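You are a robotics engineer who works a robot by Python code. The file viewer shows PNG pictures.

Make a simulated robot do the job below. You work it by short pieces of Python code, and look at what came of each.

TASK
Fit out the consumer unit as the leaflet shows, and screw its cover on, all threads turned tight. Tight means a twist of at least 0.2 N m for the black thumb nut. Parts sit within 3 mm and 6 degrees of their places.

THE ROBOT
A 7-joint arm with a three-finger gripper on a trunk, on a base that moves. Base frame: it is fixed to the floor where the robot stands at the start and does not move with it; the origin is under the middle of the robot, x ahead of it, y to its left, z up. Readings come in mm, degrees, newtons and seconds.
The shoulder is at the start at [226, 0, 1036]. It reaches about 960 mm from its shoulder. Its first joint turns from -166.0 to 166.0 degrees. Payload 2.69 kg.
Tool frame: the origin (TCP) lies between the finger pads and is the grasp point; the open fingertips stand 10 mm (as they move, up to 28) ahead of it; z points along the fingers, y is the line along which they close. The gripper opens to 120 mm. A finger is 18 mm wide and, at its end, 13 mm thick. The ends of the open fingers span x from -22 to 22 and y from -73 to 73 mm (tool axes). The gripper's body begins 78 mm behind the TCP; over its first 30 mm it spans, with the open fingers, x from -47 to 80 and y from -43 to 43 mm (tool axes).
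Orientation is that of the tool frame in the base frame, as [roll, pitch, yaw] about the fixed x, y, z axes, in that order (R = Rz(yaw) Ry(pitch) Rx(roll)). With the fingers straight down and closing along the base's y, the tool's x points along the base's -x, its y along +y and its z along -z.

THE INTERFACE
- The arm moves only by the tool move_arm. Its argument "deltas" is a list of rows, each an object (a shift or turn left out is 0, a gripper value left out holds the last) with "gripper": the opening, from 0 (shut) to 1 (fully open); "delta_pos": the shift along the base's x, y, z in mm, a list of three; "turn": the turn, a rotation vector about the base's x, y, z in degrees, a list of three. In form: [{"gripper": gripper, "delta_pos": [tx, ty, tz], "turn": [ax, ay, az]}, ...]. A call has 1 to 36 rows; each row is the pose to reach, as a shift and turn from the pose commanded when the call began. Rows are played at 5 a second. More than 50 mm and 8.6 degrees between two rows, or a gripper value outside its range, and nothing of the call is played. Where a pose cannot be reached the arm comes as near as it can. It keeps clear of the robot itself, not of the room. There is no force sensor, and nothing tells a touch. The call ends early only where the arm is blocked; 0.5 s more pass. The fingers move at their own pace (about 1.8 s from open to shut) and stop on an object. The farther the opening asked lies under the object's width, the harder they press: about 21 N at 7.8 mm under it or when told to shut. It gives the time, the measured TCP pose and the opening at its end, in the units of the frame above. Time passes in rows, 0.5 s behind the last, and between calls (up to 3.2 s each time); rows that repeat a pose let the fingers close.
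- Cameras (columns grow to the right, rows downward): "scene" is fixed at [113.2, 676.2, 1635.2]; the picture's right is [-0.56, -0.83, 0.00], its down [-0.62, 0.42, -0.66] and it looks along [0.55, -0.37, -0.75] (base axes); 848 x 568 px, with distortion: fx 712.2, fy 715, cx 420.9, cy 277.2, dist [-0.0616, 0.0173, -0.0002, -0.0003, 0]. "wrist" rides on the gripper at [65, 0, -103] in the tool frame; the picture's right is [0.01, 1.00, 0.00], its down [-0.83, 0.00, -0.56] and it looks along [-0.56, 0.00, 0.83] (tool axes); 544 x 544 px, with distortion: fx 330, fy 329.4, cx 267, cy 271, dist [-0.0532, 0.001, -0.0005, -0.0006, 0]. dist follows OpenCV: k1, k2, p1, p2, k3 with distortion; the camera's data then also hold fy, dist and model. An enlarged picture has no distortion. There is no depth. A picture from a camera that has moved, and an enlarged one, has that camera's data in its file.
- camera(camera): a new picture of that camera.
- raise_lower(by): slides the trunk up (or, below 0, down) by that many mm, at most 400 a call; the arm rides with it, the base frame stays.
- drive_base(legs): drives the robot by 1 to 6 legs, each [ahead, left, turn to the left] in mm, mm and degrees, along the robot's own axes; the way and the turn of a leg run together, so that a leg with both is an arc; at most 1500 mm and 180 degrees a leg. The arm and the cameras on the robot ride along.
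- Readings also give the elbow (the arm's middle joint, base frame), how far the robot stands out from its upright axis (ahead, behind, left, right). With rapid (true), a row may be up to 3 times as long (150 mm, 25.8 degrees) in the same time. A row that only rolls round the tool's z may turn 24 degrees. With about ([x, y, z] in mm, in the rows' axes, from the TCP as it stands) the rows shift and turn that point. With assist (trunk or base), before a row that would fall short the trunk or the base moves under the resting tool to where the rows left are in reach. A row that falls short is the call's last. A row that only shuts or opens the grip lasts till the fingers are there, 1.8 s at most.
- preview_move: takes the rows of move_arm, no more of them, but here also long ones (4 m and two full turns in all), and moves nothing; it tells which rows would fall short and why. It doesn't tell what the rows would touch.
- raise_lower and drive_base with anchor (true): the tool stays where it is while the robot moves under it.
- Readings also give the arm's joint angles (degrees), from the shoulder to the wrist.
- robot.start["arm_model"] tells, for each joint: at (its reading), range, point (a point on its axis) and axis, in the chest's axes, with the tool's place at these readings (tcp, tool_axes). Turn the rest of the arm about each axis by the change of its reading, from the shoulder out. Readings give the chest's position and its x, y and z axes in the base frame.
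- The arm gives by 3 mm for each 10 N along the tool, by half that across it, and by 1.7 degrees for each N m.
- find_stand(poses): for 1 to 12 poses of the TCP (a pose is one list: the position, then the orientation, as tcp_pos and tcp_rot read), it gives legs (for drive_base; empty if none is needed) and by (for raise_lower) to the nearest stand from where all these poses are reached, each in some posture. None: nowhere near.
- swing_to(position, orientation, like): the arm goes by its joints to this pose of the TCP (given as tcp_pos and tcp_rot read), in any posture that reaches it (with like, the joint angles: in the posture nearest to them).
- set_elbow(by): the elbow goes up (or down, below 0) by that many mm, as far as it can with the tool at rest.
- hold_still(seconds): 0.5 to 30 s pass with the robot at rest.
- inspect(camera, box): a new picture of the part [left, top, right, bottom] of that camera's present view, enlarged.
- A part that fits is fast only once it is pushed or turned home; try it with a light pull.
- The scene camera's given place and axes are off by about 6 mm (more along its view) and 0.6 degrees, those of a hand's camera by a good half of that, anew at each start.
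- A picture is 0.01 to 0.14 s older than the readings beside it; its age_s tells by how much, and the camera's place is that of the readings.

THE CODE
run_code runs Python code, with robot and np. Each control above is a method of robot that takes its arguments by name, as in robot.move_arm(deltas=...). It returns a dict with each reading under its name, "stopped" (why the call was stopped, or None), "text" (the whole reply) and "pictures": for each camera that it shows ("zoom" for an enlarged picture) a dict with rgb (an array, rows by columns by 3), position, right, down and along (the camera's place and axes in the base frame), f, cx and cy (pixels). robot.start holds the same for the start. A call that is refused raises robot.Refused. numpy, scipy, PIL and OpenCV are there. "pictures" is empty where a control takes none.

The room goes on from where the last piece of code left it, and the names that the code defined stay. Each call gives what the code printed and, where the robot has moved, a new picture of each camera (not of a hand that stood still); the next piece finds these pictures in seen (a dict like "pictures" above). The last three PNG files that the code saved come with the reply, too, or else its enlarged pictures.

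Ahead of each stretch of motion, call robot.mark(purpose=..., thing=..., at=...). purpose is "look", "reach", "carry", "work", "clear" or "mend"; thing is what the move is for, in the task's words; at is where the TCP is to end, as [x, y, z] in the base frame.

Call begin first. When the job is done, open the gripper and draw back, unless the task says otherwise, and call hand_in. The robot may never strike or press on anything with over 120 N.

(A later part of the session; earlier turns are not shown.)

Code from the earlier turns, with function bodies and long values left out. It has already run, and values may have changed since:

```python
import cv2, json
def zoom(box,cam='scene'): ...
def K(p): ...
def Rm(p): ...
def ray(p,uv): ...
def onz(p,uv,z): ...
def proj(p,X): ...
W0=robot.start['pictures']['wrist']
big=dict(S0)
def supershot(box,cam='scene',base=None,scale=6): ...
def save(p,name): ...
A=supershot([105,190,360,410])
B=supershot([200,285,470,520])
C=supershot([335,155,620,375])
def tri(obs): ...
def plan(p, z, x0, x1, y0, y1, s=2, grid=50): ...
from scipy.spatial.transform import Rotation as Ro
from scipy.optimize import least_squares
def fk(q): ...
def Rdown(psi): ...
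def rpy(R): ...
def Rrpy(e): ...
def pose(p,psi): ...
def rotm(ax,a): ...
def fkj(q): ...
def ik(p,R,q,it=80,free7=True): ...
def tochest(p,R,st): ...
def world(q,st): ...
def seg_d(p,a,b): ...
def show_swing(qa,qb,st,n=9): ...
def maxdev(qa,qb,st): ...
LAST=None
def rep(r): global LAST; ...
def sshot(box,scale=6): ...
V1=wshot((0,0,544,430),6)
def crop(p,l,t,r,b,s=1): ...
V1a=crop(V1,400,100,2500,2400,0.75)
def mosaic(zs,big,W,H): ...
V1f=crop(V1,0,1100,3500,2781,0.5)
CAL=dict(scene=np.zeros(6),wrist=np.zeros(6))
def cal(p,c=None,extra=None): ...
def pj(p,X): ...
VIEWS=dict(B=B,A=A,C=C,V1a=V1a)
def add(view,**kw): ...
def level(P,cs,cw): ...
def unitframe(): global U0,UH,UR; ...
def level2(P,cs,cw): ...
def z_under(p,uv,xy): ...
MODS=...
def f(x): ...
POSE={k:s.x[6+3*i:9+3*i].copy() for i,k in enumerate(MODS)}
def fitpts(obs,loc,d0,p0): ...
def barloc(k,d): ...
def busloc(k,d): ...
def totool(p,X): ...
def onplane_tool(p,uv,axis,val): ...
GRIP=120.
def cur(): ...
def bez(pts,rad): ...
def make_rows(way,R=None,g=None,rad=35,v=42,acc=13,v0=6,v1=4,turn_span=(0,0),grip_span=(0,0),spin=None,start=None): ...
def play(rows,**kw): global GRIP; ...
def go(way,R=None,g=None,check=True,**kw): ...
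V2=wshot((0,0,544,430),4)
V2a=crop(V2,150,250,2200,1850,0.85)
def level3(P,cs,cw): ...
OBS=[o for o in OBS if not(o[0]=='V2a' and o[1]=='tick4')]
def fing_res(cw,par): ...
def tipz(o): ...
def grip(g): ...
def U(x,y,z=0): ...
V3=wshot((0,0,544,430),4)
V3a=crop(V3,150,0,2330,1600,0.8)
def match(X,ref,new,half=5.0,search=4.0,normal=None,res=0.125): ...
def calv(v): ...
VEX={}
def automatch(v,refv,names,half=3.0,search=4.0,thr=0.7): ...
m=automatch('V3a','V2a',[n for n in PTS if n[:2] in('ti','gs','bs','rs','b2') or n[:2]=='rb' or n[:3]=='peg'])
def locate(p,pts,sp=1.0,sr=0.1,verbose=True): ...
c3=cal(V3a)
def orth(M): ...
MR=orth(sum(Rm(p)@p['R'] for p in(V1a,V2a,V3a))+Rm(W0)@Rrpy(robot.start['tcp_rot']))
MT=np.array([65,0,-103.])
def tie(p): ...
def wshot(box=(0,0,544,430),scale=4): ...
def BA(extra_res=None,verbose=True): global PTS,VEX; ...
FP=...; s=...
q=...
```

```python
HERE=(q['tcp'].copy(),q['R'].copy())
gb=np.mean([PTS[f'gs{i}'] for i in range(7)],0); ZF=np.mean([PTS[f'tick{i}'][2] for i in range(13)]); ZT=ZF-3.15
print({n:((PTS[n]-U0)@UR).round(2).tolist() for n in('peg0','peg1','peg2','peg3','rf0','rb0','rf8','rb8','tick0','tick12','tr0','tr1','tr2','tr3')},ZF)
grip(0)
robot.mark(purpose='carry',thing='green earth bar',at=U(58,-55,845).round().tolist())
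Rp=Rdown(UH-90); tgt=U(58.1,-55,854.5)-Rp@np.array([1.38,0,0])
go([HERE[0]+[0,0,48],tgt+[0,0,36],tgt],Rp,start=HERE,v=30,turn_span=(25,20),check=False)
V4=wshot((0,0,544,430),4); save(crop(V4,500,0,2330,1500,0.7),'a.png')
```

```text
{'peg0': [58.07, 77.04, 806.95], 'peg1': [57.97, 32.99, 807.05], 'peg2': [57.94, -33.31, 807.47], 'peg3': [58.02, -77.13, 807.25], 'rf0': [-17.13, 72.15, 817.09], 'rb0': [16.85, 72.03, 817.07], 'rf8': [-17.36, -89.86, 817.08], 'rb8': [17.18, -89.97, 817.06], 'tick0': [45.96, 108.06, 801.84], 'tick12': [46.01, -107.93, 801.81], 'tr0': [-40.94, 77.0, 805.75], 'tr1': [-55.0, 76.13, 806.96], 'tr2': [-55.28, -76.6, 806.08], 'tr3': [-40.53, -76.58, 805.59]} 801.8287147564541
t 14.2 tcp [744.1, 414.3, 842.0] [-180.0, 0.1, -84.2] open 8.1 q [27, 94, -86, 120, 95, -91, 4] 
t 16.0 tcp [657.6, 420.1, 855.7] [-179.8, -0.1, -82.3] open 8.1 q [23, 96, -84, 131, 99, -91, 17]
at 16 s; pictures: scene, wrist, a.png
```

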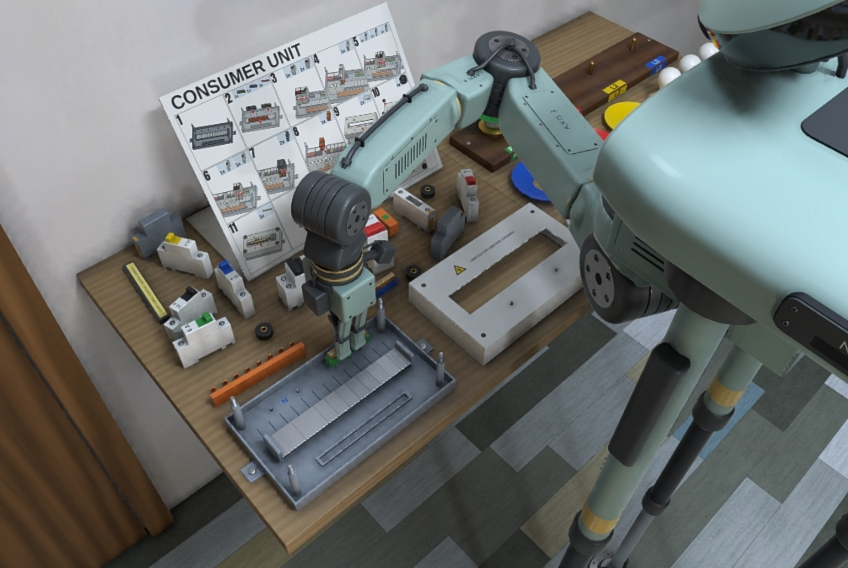

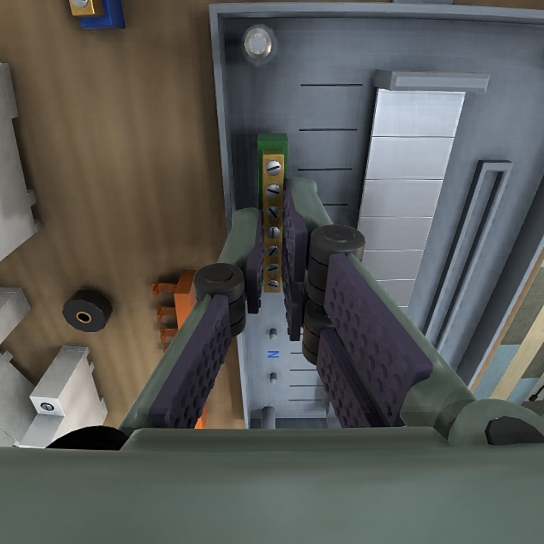

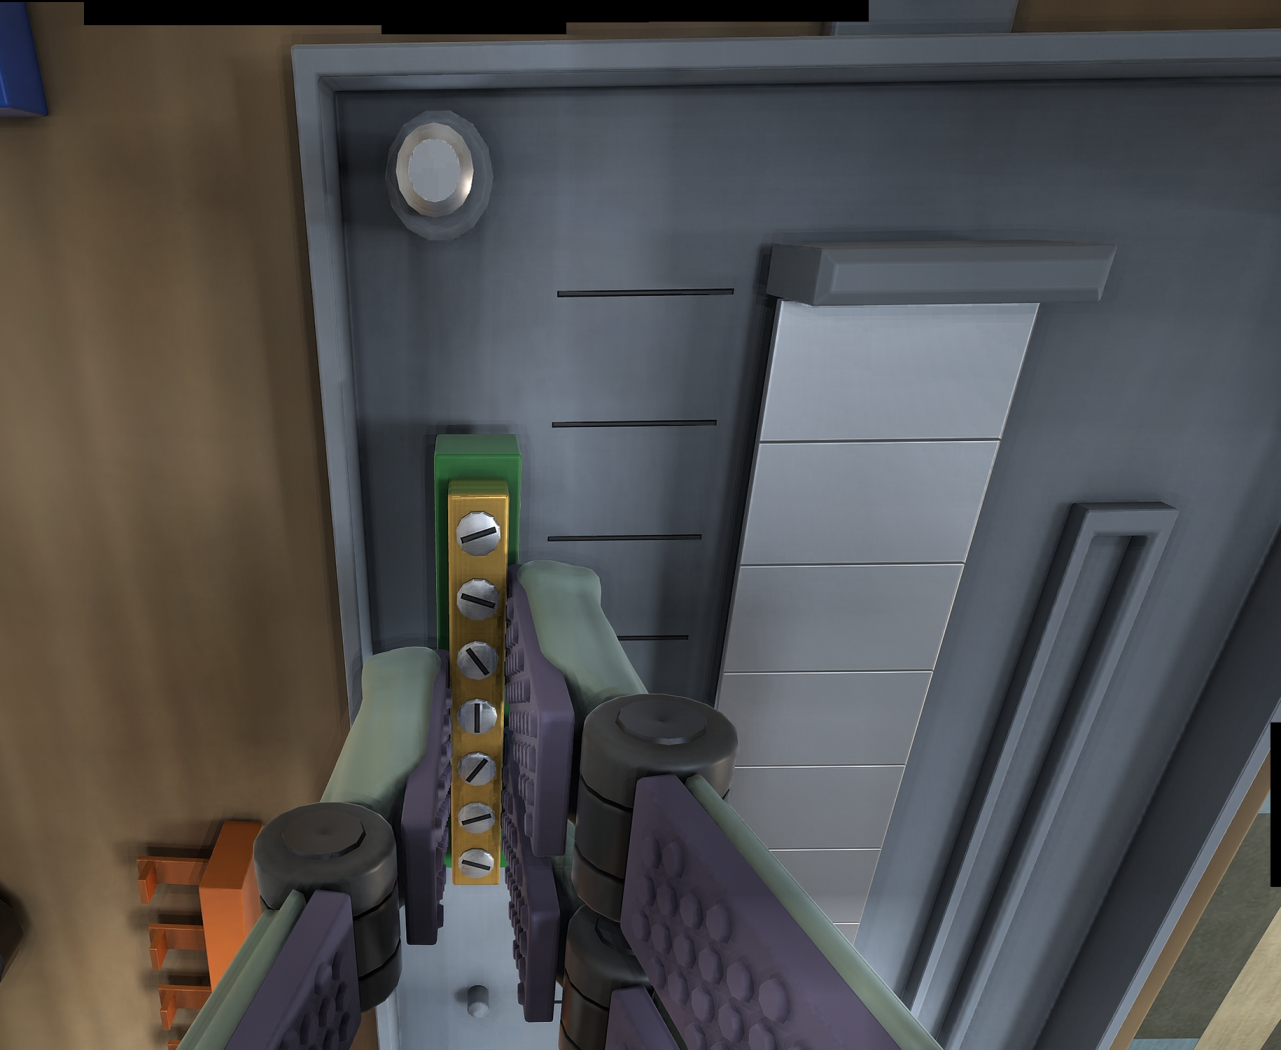

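```python
class T:
    def __init__(s,R=np.eye(3),t=np.zeros(3)): s.R=np.array(R,float); s.t=np.array(t,float)
    def __call__(s,X): return np.asarray(X,float)@s.R.T+s.t
    def __mul__(s,o): return T(s.R@o.R,s.R@o.t+s.t)
    def inv(s): return T(s.R.T,-s.R.T@s.t)
    def __repr__(s): return f"t={s.t.round(2).tolist()} rpy={rpy(s.R).round(2).tolist()}"
def Tz(x,y,z,h): return T(rotm([0,0,1],np.radians(h)),[x,y,z])
def Td(e): return T(Ro.from_rotvec(np.radians(e[:3])).as_matrix(),e[3:])
def box(x0,x1,y0,y1,z0,z1): return (np.array([min(x0,x1),min(y0,y1),min(z0,z1)],float),np.array([max(x0,x1),max(y0,y1),max(z0,z1)],float))
def bedges(b,which='tvb'):
    (x0,y0,z0),(x1,y1,z1)=b; c=[(x0,y0),(x1,y0),(x1,y1),(x0,y1)]; E=[]
    for i in range(4):
        a,d=c[i],c[(i+1)%4]
        if 't' in which: E.append((a+(z1,),d+(z1,),0))
        if 'b' in which: E.append((a+(z0,),d+(z0,),0))
        if 'v' in which: E.append((a+(z0,),a+(z1,),0))
    return E
def fingerboxes(o):
    tz=tipz(o); bs=[]
    for s,xc in((-1,0),(1,13),(1,-13)):
        bs.append(box(xc-10,xc+10,s*(o/2-0.8),s*(o/2+15),tz-48,tz+1)); bs.append(box(xc-11.5,xc+11.5,s*(o/2+1.5),s*(o/2+23),tz-60,tz-37))
        for f in np.linspace(0.12,0.9,6):
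            yc=(o/2+12)*(1-f)+f*29; zc=(tz-48)*(1-f)-f*80
            bs.append(box(xc-10.5,xc+10.5,s*(yc-11),s*(yc+11),zc-8,zc+8))
    return bs
def hidden(o,X,Tb,boxes,eps=0.25):
    Ti=Tb.inv(); o=Ti(o); d=Ti(X)-o; d=np.where(np.abs(d)<1e-9,1e-9,d); h=np.zeros(len(X),bool)
    for lo,hi in boxes:
        a=(lo+eps-o)/d; b=(hi-eps-o)/d; t0=np.minimum(a,b).max(1); t1=np.maximum(a,b).min(1)
        h|=(t0<t1)&(t0<1)&(t1>0)
    return h
def samples(E,step=1.5,m=1.2):
    P=[];D=[];ty=[];ei=[]
    for k,(a,b,t) in enumerate(E):
        a=np.array(a,float);b=np.array(b,float);L_=np.linalg.norm(b-a)
        if L_<2*m+0.3: continue
        for s in np.linspace(m,L_-m,max(2,int((L_-2*m)/step))): P.append(a+(b-a)*s/L_);D.append((b-a)/L_);ty.append(t);ei.append(k)
    return np.array(P),np.array(D),np.array(ty),np.array(ei)
from scipy.ndimage import gaussian_filter1d
def logim(p):
    if '_log' not in p or p['_log'].shape[:2]!=p['rgb'].shape[:2]: p['_log']=np.log(p['rgb'].astype(np.float32)+25)
    return p['_log']
def search_edges(p,X,D,ty,win_mm):
    u=pj(p,X); tn=pj(p,X+D*0.5)-u; ln=np.linalg.norm(tn,axis=1); tn/=ln[:,None]+1e-9; nr=np.c_[-tn[:,1],tn[:,0]]
    sc=p['f']/((X-p['position'])@p['along']); W_=int(np.ceil(win_mm*sc.max()))+6
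    s=np.arange(-W_,W_+.1,0.5); im=logim(p); prof=0
    for t in(-3,-1.5,0,1.5,3):
        c=(u[:,None]+s[None,:,None]*nr[:,None]+t*tn[:,None]).astype(np.float32)
        prof=prof+cv2.remap(im,c[...,0],c[...,1],cv2.INTER_LINEAR,borderMode=cv2.BORDER_REPLICATE)/5
    g1=np.linalg.norm(gaussian_filter1d(prof,2.6,axis=1,order=1),axis=2)*6.5
    sg=max(2.5,0.3*np.median(sc)*2); g2=gaussian_filter1d(prof.mean(2),sg,axis=1,order=2)*sg*sg*3
    g=np.where(ty[:,None]==0,g1,np.where(ty[:,None]==1,np.maximum(g2,0),np.abs(gaussian_filter1d(prof.mean(2),2.5,axis=1,order=2))*19))
    w=(win_mm*sc)[:,None]; gs=np.sqrt(g)*np.exp(-0.5*(s/w)**2*0.9)*(np.abs(s)<=w)
    pk=np.zeros_like(g,bool); pk[:,1:-1]=(g[:,1:-1]>=g[:,2:])&(g[:,1:-1]>=g[:,:-2])
    i=np.argmax(gs*pk,1); st=g[np.arange(len(g)),i]*(gs*pk)[np.arange(len(g)),i].astype(bool)
    H_,Wd=im.shape[:2]; ok=(u[:,0]>8)&(u[:,1]>8)&(u[:,0]<Wd-8)&(u[:,1]<H_-8)&(st>0.035)&(ln>0.15*sc*0.5)
    ui=np.clip(u.astype(int),0,[Wd-1,H_-1]); ok&=p['rgb'][ui[:,1],ui[:,0]].max(1)>0
    return u+s[i][:,None]*nr,nr,ok,sc,st
def edgefit(views,model,T0,sig,wins=(2,1.2,.7,.45),piv=(0,0,0),verbose=True):
    """views: list of (calibrated picture, [(T,boxes)] occluders). sig: prior sd of the 6 local corrections about piv"""
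    P,D,ty,ei=samples(model['E']); e=np.zeros(6); sig=np.array(sig,float); Tp=T(t=piv)
    mk=lambda e:T0*Tp*Td(e)*Tp.inv()
    for w in wins:
      for rep_ in range(2):
        Tc=mk(e); X=Tc(P); data=[]
        for p,occ in views:
            vis=~hidden(p['position'],X,Tc,model['B'])&((X-p['position'])@p['along']>20)
            for To,bs in occ: vis&=~hidden(p['position'],X,To,bs,0)
            uu=pj(p,X); vis&=(uu>0).all(1)&(uu[:,0]<p['rgb'].shape[1])&(uu[:,1]<p['rgb'].shape[0])
            if vis.sum()<3: continue
            u,nr,ok,sc,st=search_edges(p,X[vis],D[vis]@Tc.R.T,ty[vis],w)
            data.append((p,P[vis][ok],u[ok],nr[ok],sc[ok],ei[vis][ok],int(vis.sum())))
        def res(e):
            Tc=mk(e); return [((pj(p,Tc(Pp))-u)*nr).sum(1)/sc for p,Pp,u,nr,sc,_,_ in data]
        s_=max(0.12,w/4)
        def f(e):
            r=np.concatenate(res(e))/s_; return np.r_[np.sign(r)*np.sqrt(np.log1p(r*r))*0.35*s_/0.12,e/sig]
        e=least_squares(f,e).x
    r=res(e)
    if verbose: print('  fit',[(len(x),d[6],float(np.median(np.abs(x)).round(2))) for x,d in zip(r,data)],'corr',e.round(2))
    edgefit.last=(data,r); return mk(e)
def overlay(p,items,occ=(),im=None):
    im=p['rgb'].copy() if im is None else im
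    for model,Tm,col in items:
        P,D,ty,ei=samples(model['E'],0.8,0.0); X=Tm(P); vis=~hidden(p['position'],X,Tm,model['B'])&((X-p['position'])@p['along']>20)
        for To,bs in occ: vis&=~hidden(p['position'],X,To,bs,0)
        for u in pj(p,X[vis]):
            if np.abs(u).max()<9000: cv2.circle(im,(int(u[0]*16),int(u[1]*16)),18,col,-1,cv2.LINE_AA,4)
    return im
RY=[72,36,18,0,-18,-36,-54,-72,-90]
UNIT=dict(B=[box(-17.2,17.2,-108,108,13,15.25),box(-80,-77,-135,135,-3,15.4),box(77,80,-135,135,-3,15.4),box(-80,80,-135,-132,-3,15.4),box(-80,80,132,135,-3,15.4),box(-80,80,-135,135,-3,-.3),box(-19,19,-115,-108,0,29),box(-19,19,108,115,0,29)]
  +[box(sx*62-6.5,sx*62+6.5,sy*121-6.5,sy*121+6.5,0,72) for sx in(-1,1) for sy in(-1,1)],
  E=[((45.5,108-18*k,0),(25,108-18*k,0),1) for k in range(13)]+[((-16.5,y,15.25),(16.5,y,15.25),2) for y in RY]+[((s*17.3,-104,15.2),(s*17.3,104,15.2),0) for s in(-1,1)]+bedges(box(-79.8,79.8,-134.8,134.8,0,15.3),'t')+bedges(box(-77.1,77.1,-132.1,132.1,0,15.3),'t'))
def barmodel():
    b1=box(-5.8,5.8,-34.9,34.9,0,13.4); b2=box(-3.85,3.85,-31.9,31.9,13.4,22.2)
    return dict(B=[b1,b2],E=bedges(b1)+bedges(b2,'tv'))
BAR=barmodel(); TU=Tz(U0[0],U0[1],ZF,UH)
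def toolT(p): return T(p['R'],p['tcp'])
def relocate(p,occ=(),extra=None,wins=(2.5,1.5,.8,.5),verbose=True):
    """p raw wrist picture -> calibrated picture whose pose is corrected by the base's edges"""
    q=cal(p); o=[(toolT(q),fingerboxes(p['open']))]+list(occ)
    model=UNIT if extra is None else dict(B=UNIT['B']+extra['B'],E=UNIT['E']+extra['E'])
    Tf=edgefit([(q,o)],model,TU,[.08,.08,.12,.7,.7,.7],wins,piv=TU.inv()(q['tcp']),verbose=verbose)
    C_=TU*Tf.inv(); q['position']=C_(q['position']); q['right'],q['down'],q['along']=Rm(q)@C_.R.T; q['tcp']=C_(q['tcp']); q['R']=C_.R@q['R']
    if verbose: print('  hand at',toolT(q))
    return q
for v in('V1a','V2a','V3a'): relocate(VIEWS[v])
FLIP=np.array([[0,1,0],[1,0,0],[0,0,-1.]]).T*np.array([-1,-1,1])   # part axes in tool axes
print(Rdown(-90).T, FLIP)
FLIP=Rdown(-90).T
Hh=T(FLIP,[1.38,0,42.75])
q4=relocate(V4,[(toolT(V4)*Hh,BAR['B'])])
Tb=edgefit([(q4,[(toolT(q4),fingerboxes(8))])],BAR,toolT(q4)*Hh,[.7,.4,.4,.5,.6,.5],piv=(0,0,19),wins=(1,.7,.45))
print('in hand',toolT(q4).inv()*Tb,' in unit',TU.inv()*Tb)
im=overlay(q4,[(UNIT,TU,(0,255,255)),(BAR,Tb,(255,0,255))],[(toolT(q4),fingerboxes(8))]); save(im[0:1500,700:2100],'a.png')
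```

```text
fit [(1638, 1638, 0.1)] corr [ 0.02  0.01  0.03  0.27 -0.29  0.52]
  hand at t=[600.61, 398.03, 984.28] rpy=[179.89, -0.01, -84.24]
  fit [(456, 474, 0.09)] corr [ 0.08  0.03  0.03  0.41 -0.45 -0.67]
  hand at t=[744.25, 415.5, 905.37] rpy=[-179.94, 0.0, -84.21]
  fit [(265, 275, 0.08)] corr [ 0.    0.01 -0.1  -0.56  0.18  0.71]
  hand at t=[744.42, 414.92, 841.15] rpy=[-180.0, 0.09, -84.09]
[[ 6.123234e-17 -1.000000e+00  0.000000e+00]
 [-1.000000e+00 -6.123234e-17  0.000000e+00]
 [ 0.000000e+00  0.000000e+00 -1.000000e+00]] [[-0. -1.  0.]
 [-1. -0.  0.]
 [-0. -0. -1.]]
  fit [(600, 652, 0.06)] corr [-0.05 -0.02 -0.05  0.76  0.37 -0.37]
  hand at t=[656.9, 419.35, 855.9] rpy=[-179.81, -0.07, -82.23]
  fit [(95, 95, 0.09)] corr [-0.12  0.05  0.09  0.35 -0.09 -0.14]
in hand t=[1.52, -0.33, 42.89] rpy=[179.88, -0.05, -90.09]  in unit t=[58.35, -55.93, 11.18] rpy=[-0.19, -0.15, -0.33]
at 16 s; pictures: a.png
```

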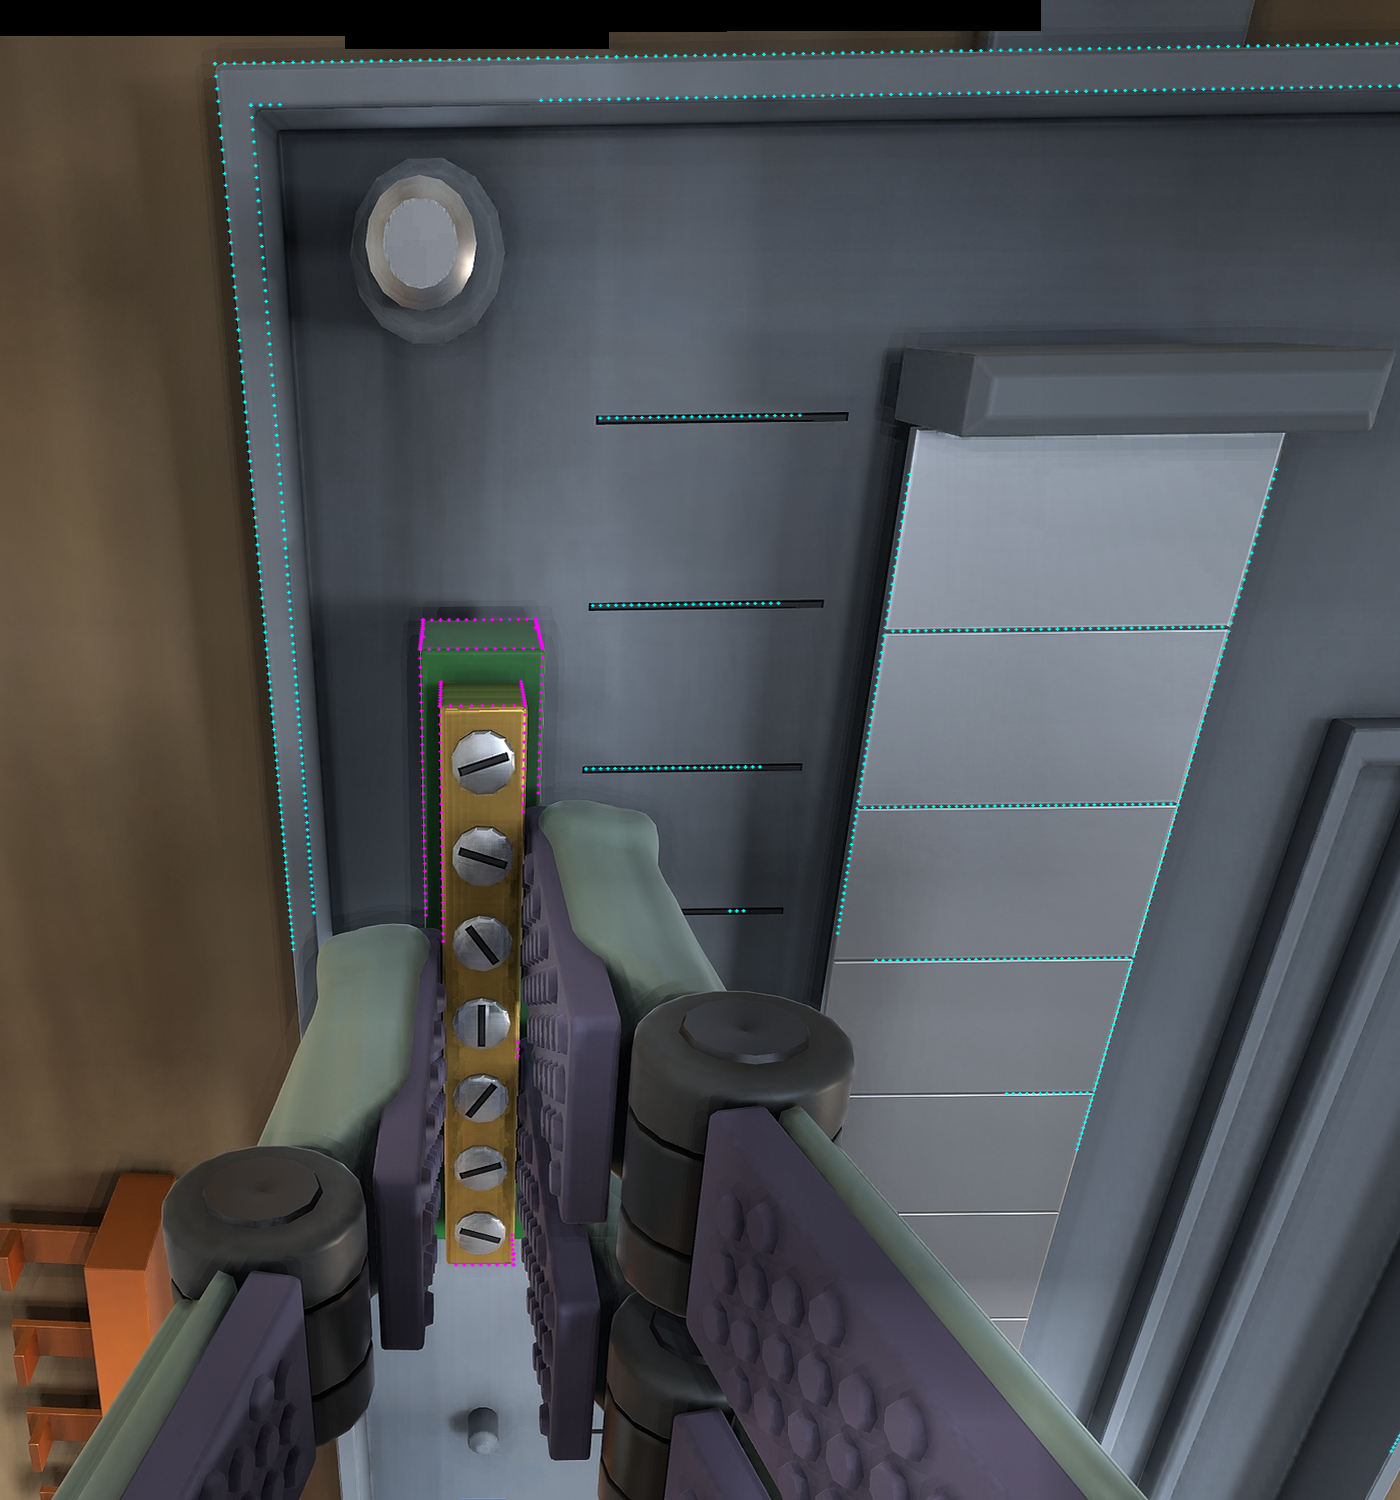

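```python
def press_rows(Tpart,Ttool,Tgoal,over,first=3.0,step=3.0,hold=0):
    """rows that take the part from Tpart to Tgoal (+over mm down): sideways and angle first, then straight down"""
    D_=Tgoal*Tpart.inv(); d=D_(Ttool.t)-Ttool.t; turn=np.degrees(Ro.from_matrix(D_.R).as_rotvec()).round(3).tolist()
    zs=[-first*0.4,-first]; zend=d[2]-over
    n=max(1,int(np.ceil((-first-zend)/step))); zs+=list(np.linspace(-first,zend,n+1)[1:])+[zend]*hold
    return [dict(delta_pos=[round(d[0],2),round(d[1],2),round(float(z),2)],turn=turn) for z in zs]
def look(model,Tguess,sig,piv,occ=(),extra=None,wins=(2,1.2,.7,.45),inhand=None,show=None):
    V=wshot((0,0,544,430),4)
    g=Tguess if inhand is None else toolT(cal(V))*inhand
    q=relocate(V,[(g,model['B'])]+list(occ),extra)
    if inhand is not None: g=toolT(q)*inhand
    fo=[(toolT(q),fingerboxes(V['open']))]+list(occ)
    Tp=edgefit([(q,fo)],model,g,sig,wins,piv)
    print('in hand',toolT(q).inv()*Tp,'\nin unit',TU.inv()*Tp)
    if show:
        im=overlay(q,[(UNIT,TU,(0,255,255))],fo+[(Tp,model['B'])]); im=overlay(q,[(model,Tp,(255,0,255))],fo,im)
        l,t,r,b,s=show; save(cv2.resize(im[t:b,l:r],None,fx=s,fy=s,interpolation=cv2.INTER_AREA),'a.png')
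    return q,Tp
Hh=toolT(q4).inv()*Tb
robot.mark(purpose='work',thing='green earth bar',at=U(58,-55,845).round().tolist())
play(press_rows(Tb,toolT(q4),TU*T(t=[58,-55,0]),2.5))
q5,Tb=look(BAR,None,[.7,.6,.4,.5,.6,1.5],(0,0,19),inhand=Hh,show=(800,400,1700,1400,.7))
```

```text
t 17.4 tcp [658.0, 420.2, 846.0] [179.8, 0.2, -81.8] open 8.1 q [23, 95, -85, 131, 97, -90, 17] 
  fit [(515, 578, 0.07)] corr [-0.03  0.03 -0.1   0.58  0.28  1.2 ]
  hand at t=[656.56, 419.99, 845.35] rpy=[179.85, 0.2, -81.72]
  fit [(95, 95, 0.06)] corr [-0.11 -0.09 -0.01  0.04 -0.02 -0.11]
in hand t=[1.57, -0.41, 43.01] rpy=[179.77, 0.05, -90.08] 
in unit t=[57.94, -55.1, 0.51] rpy=[-0.03, 0.1, 0.19]
at 17 s; pictures: scene, wrist, a.png
```

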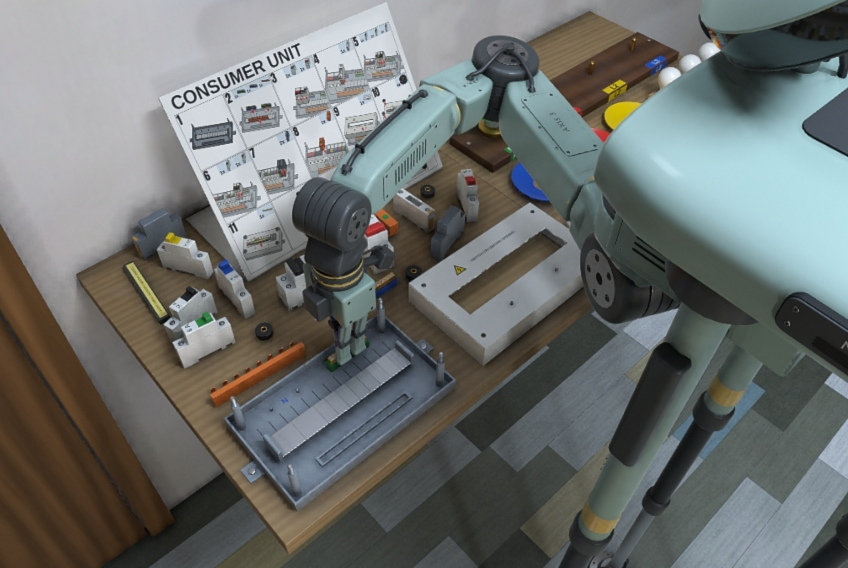

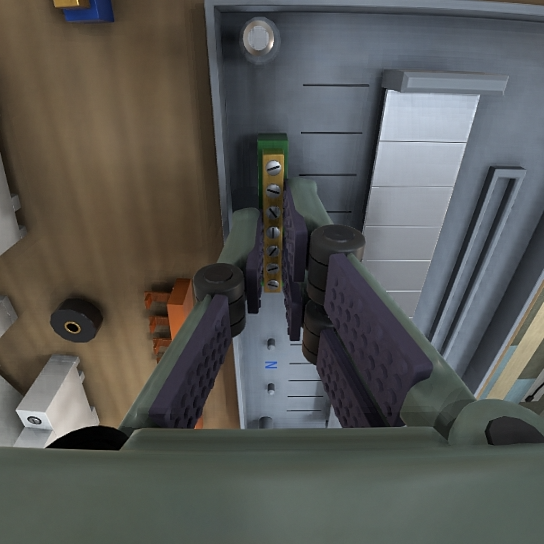

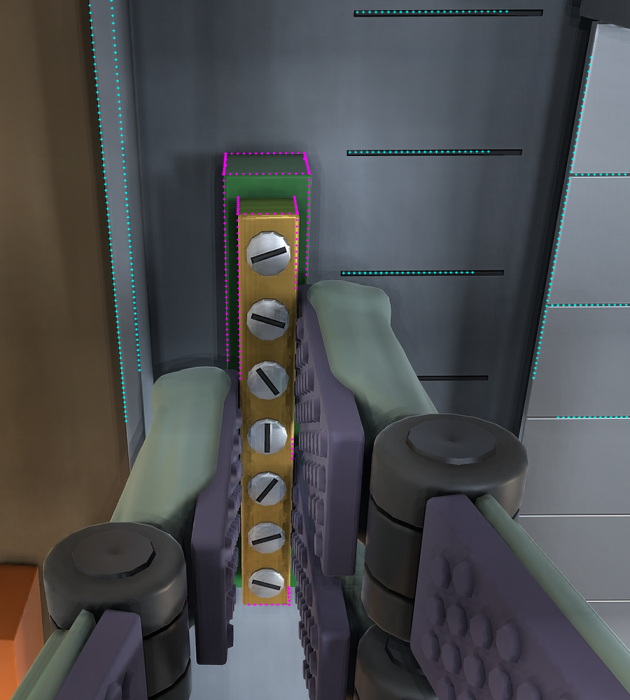

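```python
def dz(*zs,**kw): return play([dict(delta_pos=[0,0,z],**kw) for z in zs])
Hh=toolT(q5).inv()*Tb
dz(-2,-3.5)
q6,Tb=look(BAR,None,[.7,.6,.4,.5,.6,1.5],(0,0,19),inhand=Hh)
dz(3.5,7,9.3)
q7,Tb=look(BAR,None,[.7,.6,.4,.5,.6,1.5],(0,0,19),inhand=toolT(q6).inv()*Tb,show=(800,400,1700,1400,.5))
```

```text
t 18.0 tcp [658.0, 420.3, 846.0] [179.9, 0.1, -81.8] open 8.1 q [23, 95, -85, 131, 97, -90, 17] 
  fit [(517, 578, 0.07)] corr [-0.06  0.03 -0.09  0.62  0.25  1.14]
  hand at t=[656.52, 420.01, 845.37] rpy=[179.91, 0.16, -81.72]
  fit [(97, 97, 0.07)] corr [-0.27 -0.07 -0.03  0.01  0.1   0.05]
in hand t=[1.56, -0.44, 42.95] rpy=[179.5, 0.11, -90.04] 
in unit t=[57.98, -55.1, 0.58] rpy=[-0.34, -0.02, 0.14]
t 18.8 tcp [658.0, 420.3, 846.0] [179.8, 0.1, -81.8] open 8.1 q [23, 95, -85, 131, 98, -90, 17] 
  fit [(518, 579, 0.07)] corr [-0.04  0.04 -0.09  0.6   0.28  1.12]
  hand at t=[656.61, 420.01, 845.38] rpy=[179.82, 0.15, -81.72]
  fit [(93, 93, 0.09)] corr [-0.28 -0.07  0.01 -0.04  0.07  0.03]
in hand t=[1.58, -0.43, 42.92] rpy=[179.23, 0.19, -90.06] 
in unit t=[57.99, -55.13, 0.63] rpy=[-0.62, -0.01, 0.15]
at 19 s; pictures: scene, wrist, a.png
```

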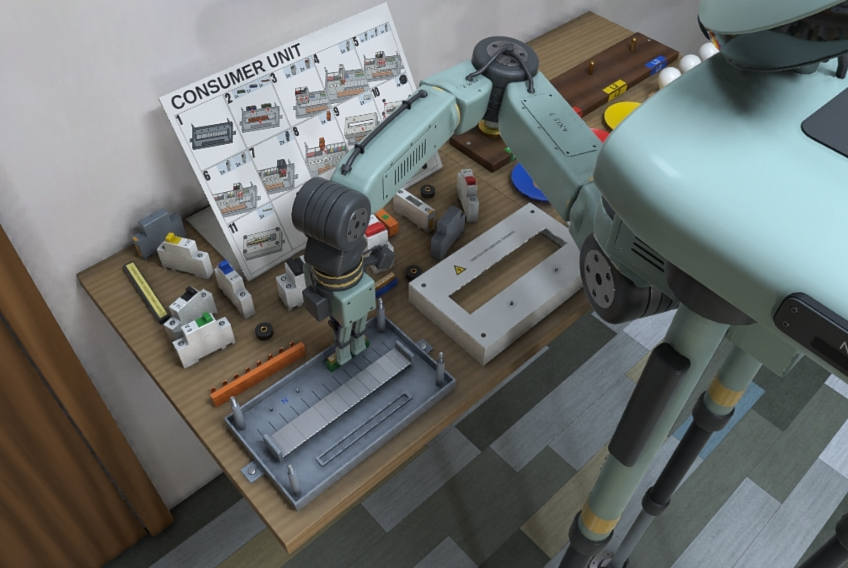

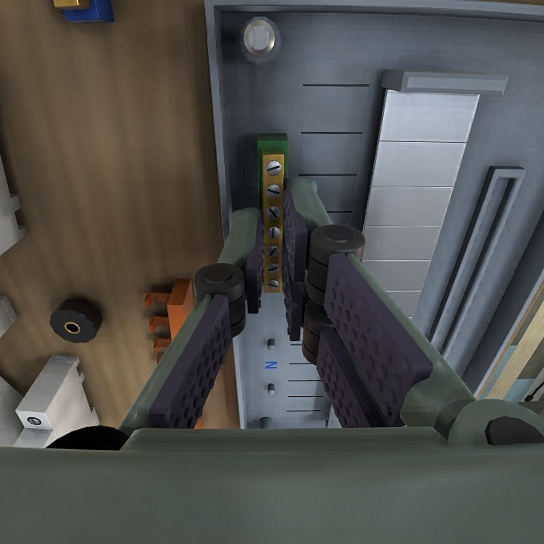

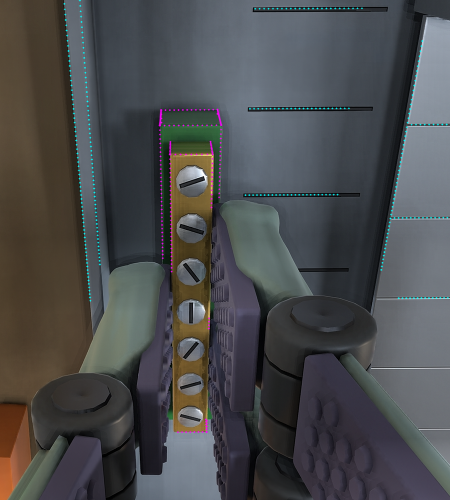

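```python
def modmodel(w,nose=True):
    h=w/2-0.1; body=box(-39.9,39.9,-h,h,4.2,43.8); ns=box(-22.3,22.3,-h,h,43.8,64.8)
    feet=[box(17.8,39.9,-h,h,0,4.2),box(-25,-17.8,-h,h,0,4.2),box(-39.9,-35,-h,h,0,4.2)]
    E=[]
    for s in(-h,h):
        pr=[(39.9,0),(39.9,43.8)]+([(22.3,43.8),(22.3,64.8),(-22.3,64.8),(-22.3,43.8)] if nose else [])+[(-39.9,43.8),(-39.9,0),(-35,0),(-35,4.2),(-25,4.2),(-25,0),(-17.8,0),(-17.8,4.2),(17.8,4.2),(17.8,0),(39.9,0)]
        E+=[((a[0],s,a[1]),(b[0],s,b[1]),0) for a,b in zip(pr[:-1],pr[1:])]
    for x,z in [(39.9,0),(39.9,43.8),(-39.9,43.8),(-39.9,0)]+([(22.3,64.8),(-22.3,64.8)] if nose else []): E.append(((x,-h,z),(x,h,z),0))
    return dict(B=[body]+feet+([ns,box(-20,-9,-h+2,h-2,64.8,72)] if nose else []),E=E)
M1=modmodel(17.5); M2=modmodel(35.5); M0=modmodel(17.5,False)
b_=box(-3.85,3.85,-71.85,71.85,0,23.5); BUS=dict(B=[b_],E=bedges(b_))
cA,cB,cC=cal(A),cal(B),cal(C)
MOD=dict(green=M1,black=M1,blue=M1,yellow=M1,blank2=M1,rcd=M2,main=M2,red=M1,blank1=M1,surge=M0)
def f(x):
    r=[]
    for i,(k,(p,m,pts)) in enumerate(MODS.items()):
        p=cA if p['cx']==cA['cx'] else cC
        X,Y,H=x[3*i:3+3*i]; loc=np.array([[sx*(79.5 if lv<2 else 44.4)/2,sy*(17 if m==1 else 35)/2,[0,43.6,64.7,43.6][lv]] for (sx,sy,lv),_ in pts])
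        r.append((pj(p,Tz(X,Y,ZT,H)(loc))-np.array([u for _,u in pts])).ravel())
    return np.concatenate(r)
s=least_squares(f,np.ravel([POSE[k] for k in MODS]),loss='soft_l1')
TP={k:Tz(*s.x[3*i:3*i+2],ZT,s.x[3*i+2]) for i,k in enumerate(MODS)}
for k in MODS:
    p=cA if MODS[k][0]['cx']==cA['cx'] else cC
    TP[k]=edgefit([(p,[(TP[j],MOD[j]['B']) for j in MODS if j!=k])],MOD[k],TP[k],[.01,.01,1,1,1,.01],wins=(1,.6),verbose=False); print(k,TP[k])
d=PTS['bs2']-PTS['bs0']; c=onz(cC,(256,771),ZT+22.4)[0]
TP['bbar']=edgefit([(cC,[]),(calv('V1a'),[]),(calv('V3a'),[])],BAR,Tz(c[0],c[1],ZT,8),[.01,.01,2,1,1,.01]); print(TP['bbar'])
c=(PTS['bus0']+PTS['bus1']+PTS['bus2']+PTS['bus3'])/4
TP['bus']=edgefit([(cB,[]),(cA,[]),(calv('V1a'),[])],BUS,Tz(c[0],c[1],ZT,4.1),[.01,.01,1,1,1,.5]); print(TP['bus'])
im=overlay(cC,[(BAR,TP['bbar'],(255,0,255))]+[(MOD[k],TP[k],(255,0,255)) for k in('main','red','blank1','surge')]); save(im[50:950,50:900],'a.png')
```

```text
green t=[778.12, 582.19, 798.68] rpy=[-0.0, -0.0, 91.03]
black t=[830.08, 581.32, 798.68] rpy=[0.0, 0.0, 113.12]
blue t=[842.65, 507.06, 798.68] rpy=[0.0, 0.0, -174.36]
yellow t=[943.74, 545.4, 798.68] rpy=[-0.0, -0.0, -141.05]
blank2 t=[1017.86, 559.94, 798.68] rpy=[0.0, -0.0, -78.56]
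rcd t=[796.42, 409.58, 798.68] rpy=[0.0, -0.0, -92.11]
main t=[811.04, 284.65, 798.68] rpy=[-0.0, -0.0, -2.11]
red t=[819.94, 86.5, 798.68] rpy=[-0.0, -0.0, -22.94]
blank1 t=[763.81, 167.64, 798.68] rpy=[-0.0, 0.0, 114.73]
surge t=[842.46, 182.24, 798.68] rpy=[-0.0, 0.0, 11.71]
  fit [(221, 225, 0.13), (128, 131, 0.08), (65, 96, 0.14)] corr [-0.    0.   -0.05 -0.33  0.08 -0.  ]
t=[736.57, 319.2, 798.68] rpy=[-0.0, 0.0, 7.95]
  fit [(328, 333, 0.12), (329, 333, 0.12), (331, 333, 0.11)] corr [ 0.   -0.    0.09  0.3   0.34 -0.58]
t=[693.96, 538.76, 798.1] rpy=[0.0, -0.0, 4.19]
at 19 s; pictures: a.png
```

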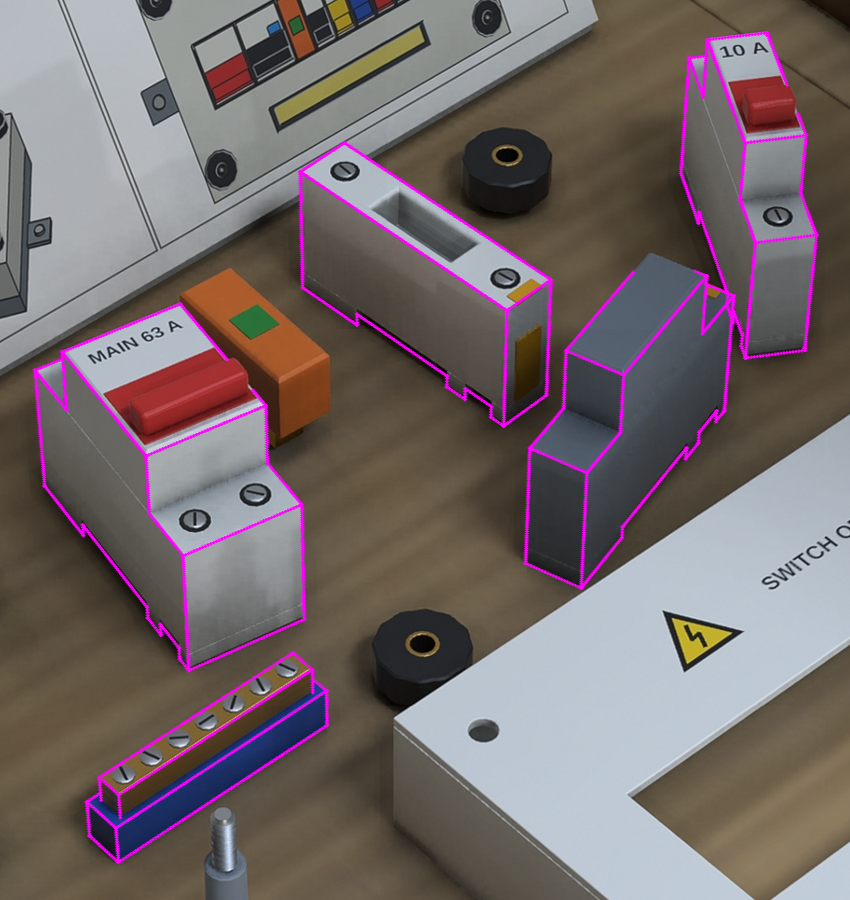

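```python
bl=onz(cA,(876,558),ZT)[0]; br=onz(cC,(648,70),ZT)[0]
big['cam']='scene'; cM=cal(big); s_=2000/1975
ex=(br-bl)/np.linalg.norm(br-bl)
def onplane(p,uv,P0,n):
    d=ray(p,uv); return p['position']+d*(((P0-p['position'])@n)/(d@n))[:,None]
tl=onplane(cM,np.array([92,632])*s_,bl,ex)[0]; tr_=onplane(cM,np.array([1459,63])*s_,br,ex)[0]
print(bl,br,tl,tr_, 'foot back',onz(cA,(500,177),ZT), 'table back edge',onz(cA,[(5,415),(170,335),(630,100)],ZT))
ez=(tl-bl)/np.linalg.norm(tl-bl); ny=np.cross(ez,ex)
OB={}
OB['leaflet']=(T(np.c_[ex,ny,ez],bl),[box(0,np.linalg.norm(br-bl),-4,4,0,np.linalg.norm(tl-bl))])
wb=onz(cA,[(5,415),(630,100)],ZT); OB['wall']=(Tz(*wb[0],UH),[box(0,50,-900,300,-100,900)])
OB['unit']=(TU,UNIT['B'][:8]+[box(sx*62-5,sx*62+5,sy*121-5,sy*121+5,0,71) for sx in(-1,1) for sy in(-1,1)])
for k in MODS: OB[k]=(TP[k],MOD[k]['B'])
OB['bbar']=(TP['bbar'],BAR['B']); OB['bus']=(TP['bus'],BUS['B']+[box(0,22,-67,67,0,10)]); OB['gbar']=(TU*T(t=[58,-55,.5]),BAR['B'])
# cover
def covloc(k,d): return [k[0]*d[0]/2,k[1]*d[1]/2,k[2]*d[2]]
xc_=fitpts([(cC,(1,1,1),(444,770)),(cC,(1,-1,1),(1171,286)),(cC,(-1,-1,1),(1631,599)),(cC,(-1,1,1),(904,1161)),(cC,(1,1,0),(444,872)),(cC,(-1,1,0),(892,1262)),(cC,(-1,-1,0),(1601,706))],covloc,[160,270,42],[640,150,8])
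TP['cover']=Tz(xc_[3],xc_[4],ZT,xc_[5]); OB['cover']=(TP['cover'],[box(-80,80,-135,135,0,xc_[2])])
print('window',TP['cover'].inv()(onz(cC,[(678,846),(1266,435),(1398,527),(812,955)],ZT+xc_[2])).round(1))
print('holes',TP['cover'].inv()(onz(cC,[(533,780),(1186,339),(1545,583),(891,1079)],ZT+xc_[2])).round(1))
print('pegs',TP['cover'].inv()(onz(cC,[(1062,881),(1332,680)],ZT+xc_[2]+5)).round(1))
n1=tri([(cA,(971,838)),(cal(V3),(231.5*4+V3['cx']-267*4,356*4+V3['cy']-271*4))]); print('nut',n1)
NUT={k:onz(p,uv,ZT+14)[0] for k,(p,uv) in dict(n1=(cA,(971,838)),n2=(cA,(1392,412)),n3=(cC,(472,693)),n4=(cC,(557,204))).items()}; print(NUT)
for k,v in NUT.items(): OB[k]=(Tz(v[0],v[1],ZT,0),[box(-12,12,-12,12,0,15)])
xk=fitpts([(cC,(1,1,1),(230,346)),(cC,(1,-1,1),(280,319)),(cC,(-1,-1,1),(380,405)),(cC,(-1,1,1),(329,432)),(cC,(-1,-1,0),(380,461)),(cC,(-1,1,0),(331,490))],lambda k,d:[k[0]*22.2,k[1]*8.5,d[k[2]]],[14,36],[845,245,0])
TP['cart']=Tz(xk[2],xk[3],ZT,xk[4]); OB['cart']=(TP['cart'],[box(-22.5,22.5,-8.75,8.75,0,xk[1])])
xl=fitpts([(cA,(1,1,1),(177,428)),(cA,(-1,1,1),(110,456)),(cA,(-1,-1,1),(333,794)),(cA,(1,-1,1),(403,758)),(cA,(-1,-1,0),(342,815))],covloc,[18,140,9],[930,630,-87])
TP['label']=Tz(xl[3],xl[4],ZT,xl[5]); OB['label']=(TP['label'],[box(-xl[0]/2,xl[0]/2,-xl[1]/2,xl[1]/2,0,xl[2])])
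def boxpts(bs,step=4):
    out=[]
    for lo,hi in bs:
        g=[np.linspace(lo[k],hi[k],max(2,int((hi[k]-lo[k])/step)+1)) for k in range(3)]
        P=np.stack(np.meshgrid(*g,indexing='ij'),-1).reshape(-1,3); out.append(P[((P==lo)|(P==hi)).any(1)])
    return np.vstack(out)
def handpts(o):
    tz=tipz(o); bs=[]
    for s,xc in((-1,0),(1,13),(1,-13)):
        bs+=[box(xc-9,xc+9,s*o/2,s*(o/2+13),tz-40,tz),box(xc-10,xc+10,s*(o/2+3),s*(o/2+20),tz-57,tz-40)]
        for f in(.3,.6,.9):
            yc=(o/2+12)*(1-f)+f*29; zc=(tz-48)*(1-f)-f*80; bs.append(box(xc-9,xc+9,s*(yc-9),s*(yc+9),zc-7,zc+7))
    return np.vstack([boxpts(bs,5),boxpts([box(-47,47,-43,43,-150,-78),box(47,90,-18,18,-135,-88),box(-70,-47,-25,25,-150,-95),box(-50,50,-50,50,-290,-150)],12)])
def dist(X,Tb,bs):
    Y=Tb.inv()(X); return min(np.linalg.norm(np.maximum(np.maximum(lo-Y,Y-hi),0),axis=1).min() for lo,hi in bs)
def clearance(rows,start,held=None,skip=(),lim=9):
    p0,R0=start; out={}; o=LAST['opening']; prev=(np.zeros(3),np.zeros(3)); hp=None if held is None else held[0](boxpts(held[1],4))
    for i,r in enumerate(rows):
        d=np.array(r.get('delta_pos',[0,0,0.])); tv=np.array(r.get('turn',[0,0,0.]))
        if 'gripper' in r and held is None: o+=np.clip(r['gripper']*120-o,-13,13)
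        Pt=handpts(o) if hp is None else np.vstack([handpts(o),hp])
        Ra=Ro.from_rotvec(np.radians(prev[1])); Rd=(Ro.from_rotvec(np.radians(tv))*Ra.inv()).as_rotvec()
        for f in(.34,.67,1):
            Tt=T((Ro.from_rotvec(Rd*f)*Ra).as_matrix()@R0,p0+prev[0]+(d-prev[0])*f); X=Tt(Pt)
            for k,(Tb,bs) in OB.items():
                if k in skip or (k not in('wall','leaflet') and np.linalg.norm((Tb.t-Tt.t)[:2])>300): continue
                dd=dist(X,Tb,bs)
                if dd<out.get(k,(lim,))[0]: out[k]=(round(float(dd),1),i)
        prev=(d,tv)
    print(len(rows),'rows, near:',out); return out
HERE=(np.array([656.6,420.0,848.0]),q7['R'])
pk=TP['bbar'].t+[0,0,42.7]; Rk=Rdown(7.95-90)
rows=make_rows([HERE[0]+[0,0,68],[pk[0],pk[1],916],pk],Rk,18,start=HERE,grip_span=(0,250),turn_span=(30,40),v=34); clearance(rows,HERE)
```

```text
[868.51491872 477.2732195  798.67871476] [930.87266418  58.53340386 798.67871476] [1014.97293067  499.08340112 1062.26515524] [1078.99517289   80.59145841 1060.0280471 ] foot back [[1058.1934627   504.1088946   798.67871476]] table back edge [[1042.84161076  648.62168215  798.67871476]
 [1048.02227228  602.1018692   798.67871476]
 [1068.25546619  461.01118804  798.67871476]]
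[159.98 269.23  40.43 637.45 143.54   8.03] rms 1.0
window [[  23.4  108.2   40.4]
 [  23.5 -109.7   40.4]
 [ -22.5 -109.5   40.4]
 [ -22.7  107.9   40.4]]
holes [[  62.7  120.3   40.4]
 [  63.  -121.9   40.4]
 [ -61.1 -122.4   40.4]
 [ -61.4  120.3   40.4]]
pegs [[-49.2  49.5  45.4]
 [-49.3 -50.4  45.4]]
nut (array([759.4, 500.1, 813.2]), array([0.5, 0.5]))
{'n1': array([760.39148698, 500.11318897, 812.67871476]), 'n2': array([828.27128747, 345.34482878, 812.67871476]), 'n3': array([735.37301938, 254.2301051 , 812.67871476]), 'n4': array([882.00328159, 126.34197404, 812.67871476])}
[  8.87  30.38 846.3  235.36   5.58] rms 0.63
[ 18.22 140.36   8.52 933.78 617.64 -86.59] rms 0.58
10 rows, near: {'unit': (7.2, 0), 'gbar': (4.7, 0), 'bbar': (3.7, 9)}
at 19 s; pictures: none, as the robot has not moved
```

```python
robot.mark(purpose='clear',thing='green earth bar',at=[657,420,900])
play([dict(gripper=13/120)])
robot.mark(purpose='reach',thing='blue neutral bar',at=pk.round().tolist())
rows=make_rows([HERE[0]+[0,0,68],[pk[0],pk[1],916],pk],Rk,18,start=HERE,grip_span=(15,220),turn_span=(30,40),v=34,v1=2); play(rows)
def looktable(name,model,occ=(),show=None,sig=(.05,.05,.6,1.2,1.2,.8),wins=(2.5,1.5,.8,.45)):
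    V=wshot((0,0,544,430),4); q=cal(V); fo=[(toolT(q),fingerboxes(V['open']))]+[v for k,v in OB.items() if k not in(name,'wall') and k not in occ]
    Tp=edgefit([(q,fo)],model,TP[name],sig,wins,(0,0,20)); H=toolT(q).inv()*Tp
    print('in hand',H,'\nworld',Tp)
    if show:
        im=overlay(q,[(model,Tp,(255,0,255))],fo); l,t,r,b,s=show; save(cv2.resize(im[t:b,l:r],None,fx=s,fy=s,interpolation=cv2.INTER_AREA),'a.png')
    return q,H
q,Hh=looktable('bbar',BAR,show=(800,400,1700,1400,.5))
```

```text
t 20.0 tcp [658.2, 420.3, 846.3] [179.8, 0.1, -81.8] open 12.4 q [23, 95, -85, 131, 98, -90, 17] 
t 22.5 tcp [736.2, 318.2, 839.9] [-179.9, 0.0, -81.7] open 18.2 q [44, 90, -84, 132, 94, -95, -3] 
  fit [(226, 226, 0.11)] corr [-0.   -0.    0.27  0.59 -0.25  0.34]
in hand t=[-0.03, -0.55, 41.7] rpy=[179.97, -0.08, -89.95] 
world t=[737.19, 319.03, 799.02] rpy=[-0.0, -0.0, 8.22]
at 22 s; pictures: scene, wrist, a.png
```

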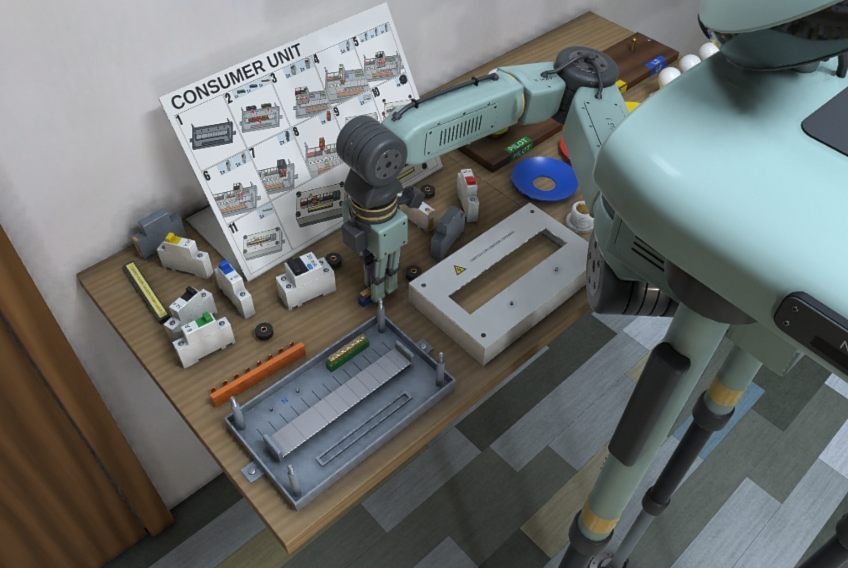

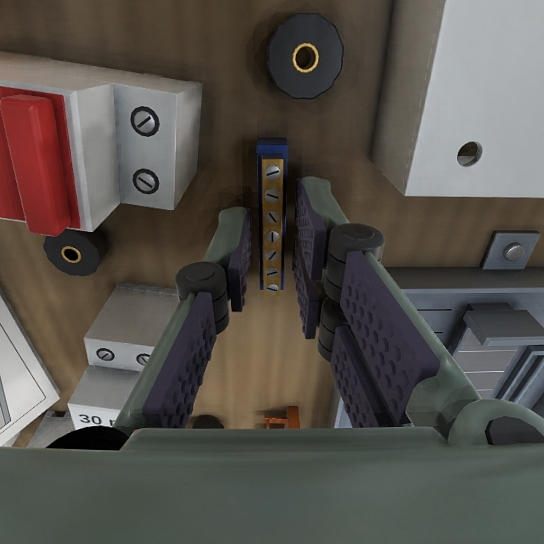

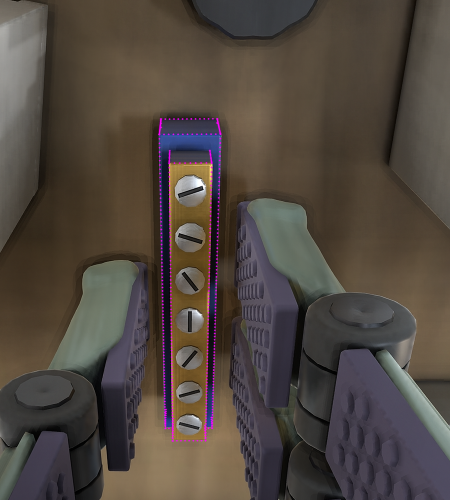

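```python
CMD=T(Rdown(8.1-90),[736.6,319.0,840.2])
def play(rows,**kw):
    global GRIP,CMD
    while rows:
        part,rows=rows[:36],rows[36:]
        r=robot.move_arm(deltas=part,**kw)
        gs=[x['gripper'] for x in part if 'gripper' in x]
        if gs: GRIP=gs[-1]*120
        d=np.array(part[-1].get('delta_pos',[0,0,0])); T_=Ro.from_rotvec(np.radians(part[-1].get('turn',[0,0,0])))
        if r['stopped']: CMD=T(Rrpy(r['tcp_rot']),r['tcp_pos']); print(r['text']); break
        CMD=T(T_.as_matrix()@CMD.R,CMD.t+d)
        rows=[dict(x,delta_pos=(np.array(x.get('delta_pos',[0,0,0]))-d).tolist(),turn=np.degrees((Ro.from_rotvec(np.radians(x.get('turn',[0,0,0])))*T_.inv()).as_rotvec()).tolist()) for x in rows]
    return rep(r)
def S(): return (CMD.t.copy(),CMD.R.copy())
def lag(q): print('  hand minus command',(q['tcp']-CMD.t).round(2),np.degrees(Ro.from_matrix(q['R']@CMD.R.T).as_rotvec()).round(2))
play([dict(delta_pos=[0,0,1.8],gripper=16/120),dict(delta_pos=[0,0,1.8],gripper=0)])
OB.pop('bbar'); Hh=T(FLIP,[0,-0.3,42.7])
robot.mark(purpose='carry',thing='blue neutral bar',at=U(58,55,845).round().tolist())
Tg=TU*T(t=[58,55,9.5])*Hh.inv()
rows=make_rows([CMD.t+[0,0,88],Tg.t+[0,0,62],Tg.t],Tg.R,start=S(),v=38,turn_span=(30,30),v1=2,rad=45)
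c=clearance(rows,S(),(Hh,BAR['B']))
if LAST['opening']<9 and min([v[0] for v in c.values()]+[9])>2:
    play(rows); q,Tb=look(BAR,None,[.3,.4,.4,.5,.8,1.0],(0,0,19),inhand=Hh,occ=[OB['gbar']],show=(700,200,1900,1400,.5)); lag(q)
```

```text
t 23.3 tcp [736.6, 319.0, 842.4] [-179.9, 0.1, -81.7] open 8.2 q [44, 90, -83, 132, 95, -95, -3] 
13 rows, near: {}
t 26.4 tcp [641.0, 527.5, 853.3] [-179.9, 0.0, -81.7] open 8.2 q [5, 98, -87, 116, 98, -89, 20] 
  fit [(437, 447, 0.07)] corr [ 0.03  0.04  0.1  -0.52  0.03  0.82]
  hand at t=[641.41, 528.13, 852.91] rpy=[-179.86, -0.06, -81.78]
  fit [(91, 92, 0.08)] corr [-0.12 -0.24  0.2   0.06 -0.13 -0.39]
in hand t=[0.17, -0.44, 43.09] rpy=[179.88, 0.24, -90.2] 
in unit t=[58.58, 55.3, 7.99] rpy=[-0.18, -0.39, 0.24]
  hand minus command [ 0.25  0.55 -1.12] [-0.04 -0.15  0.04]
at 26 s; pictures: scene, wrist, a.png
```

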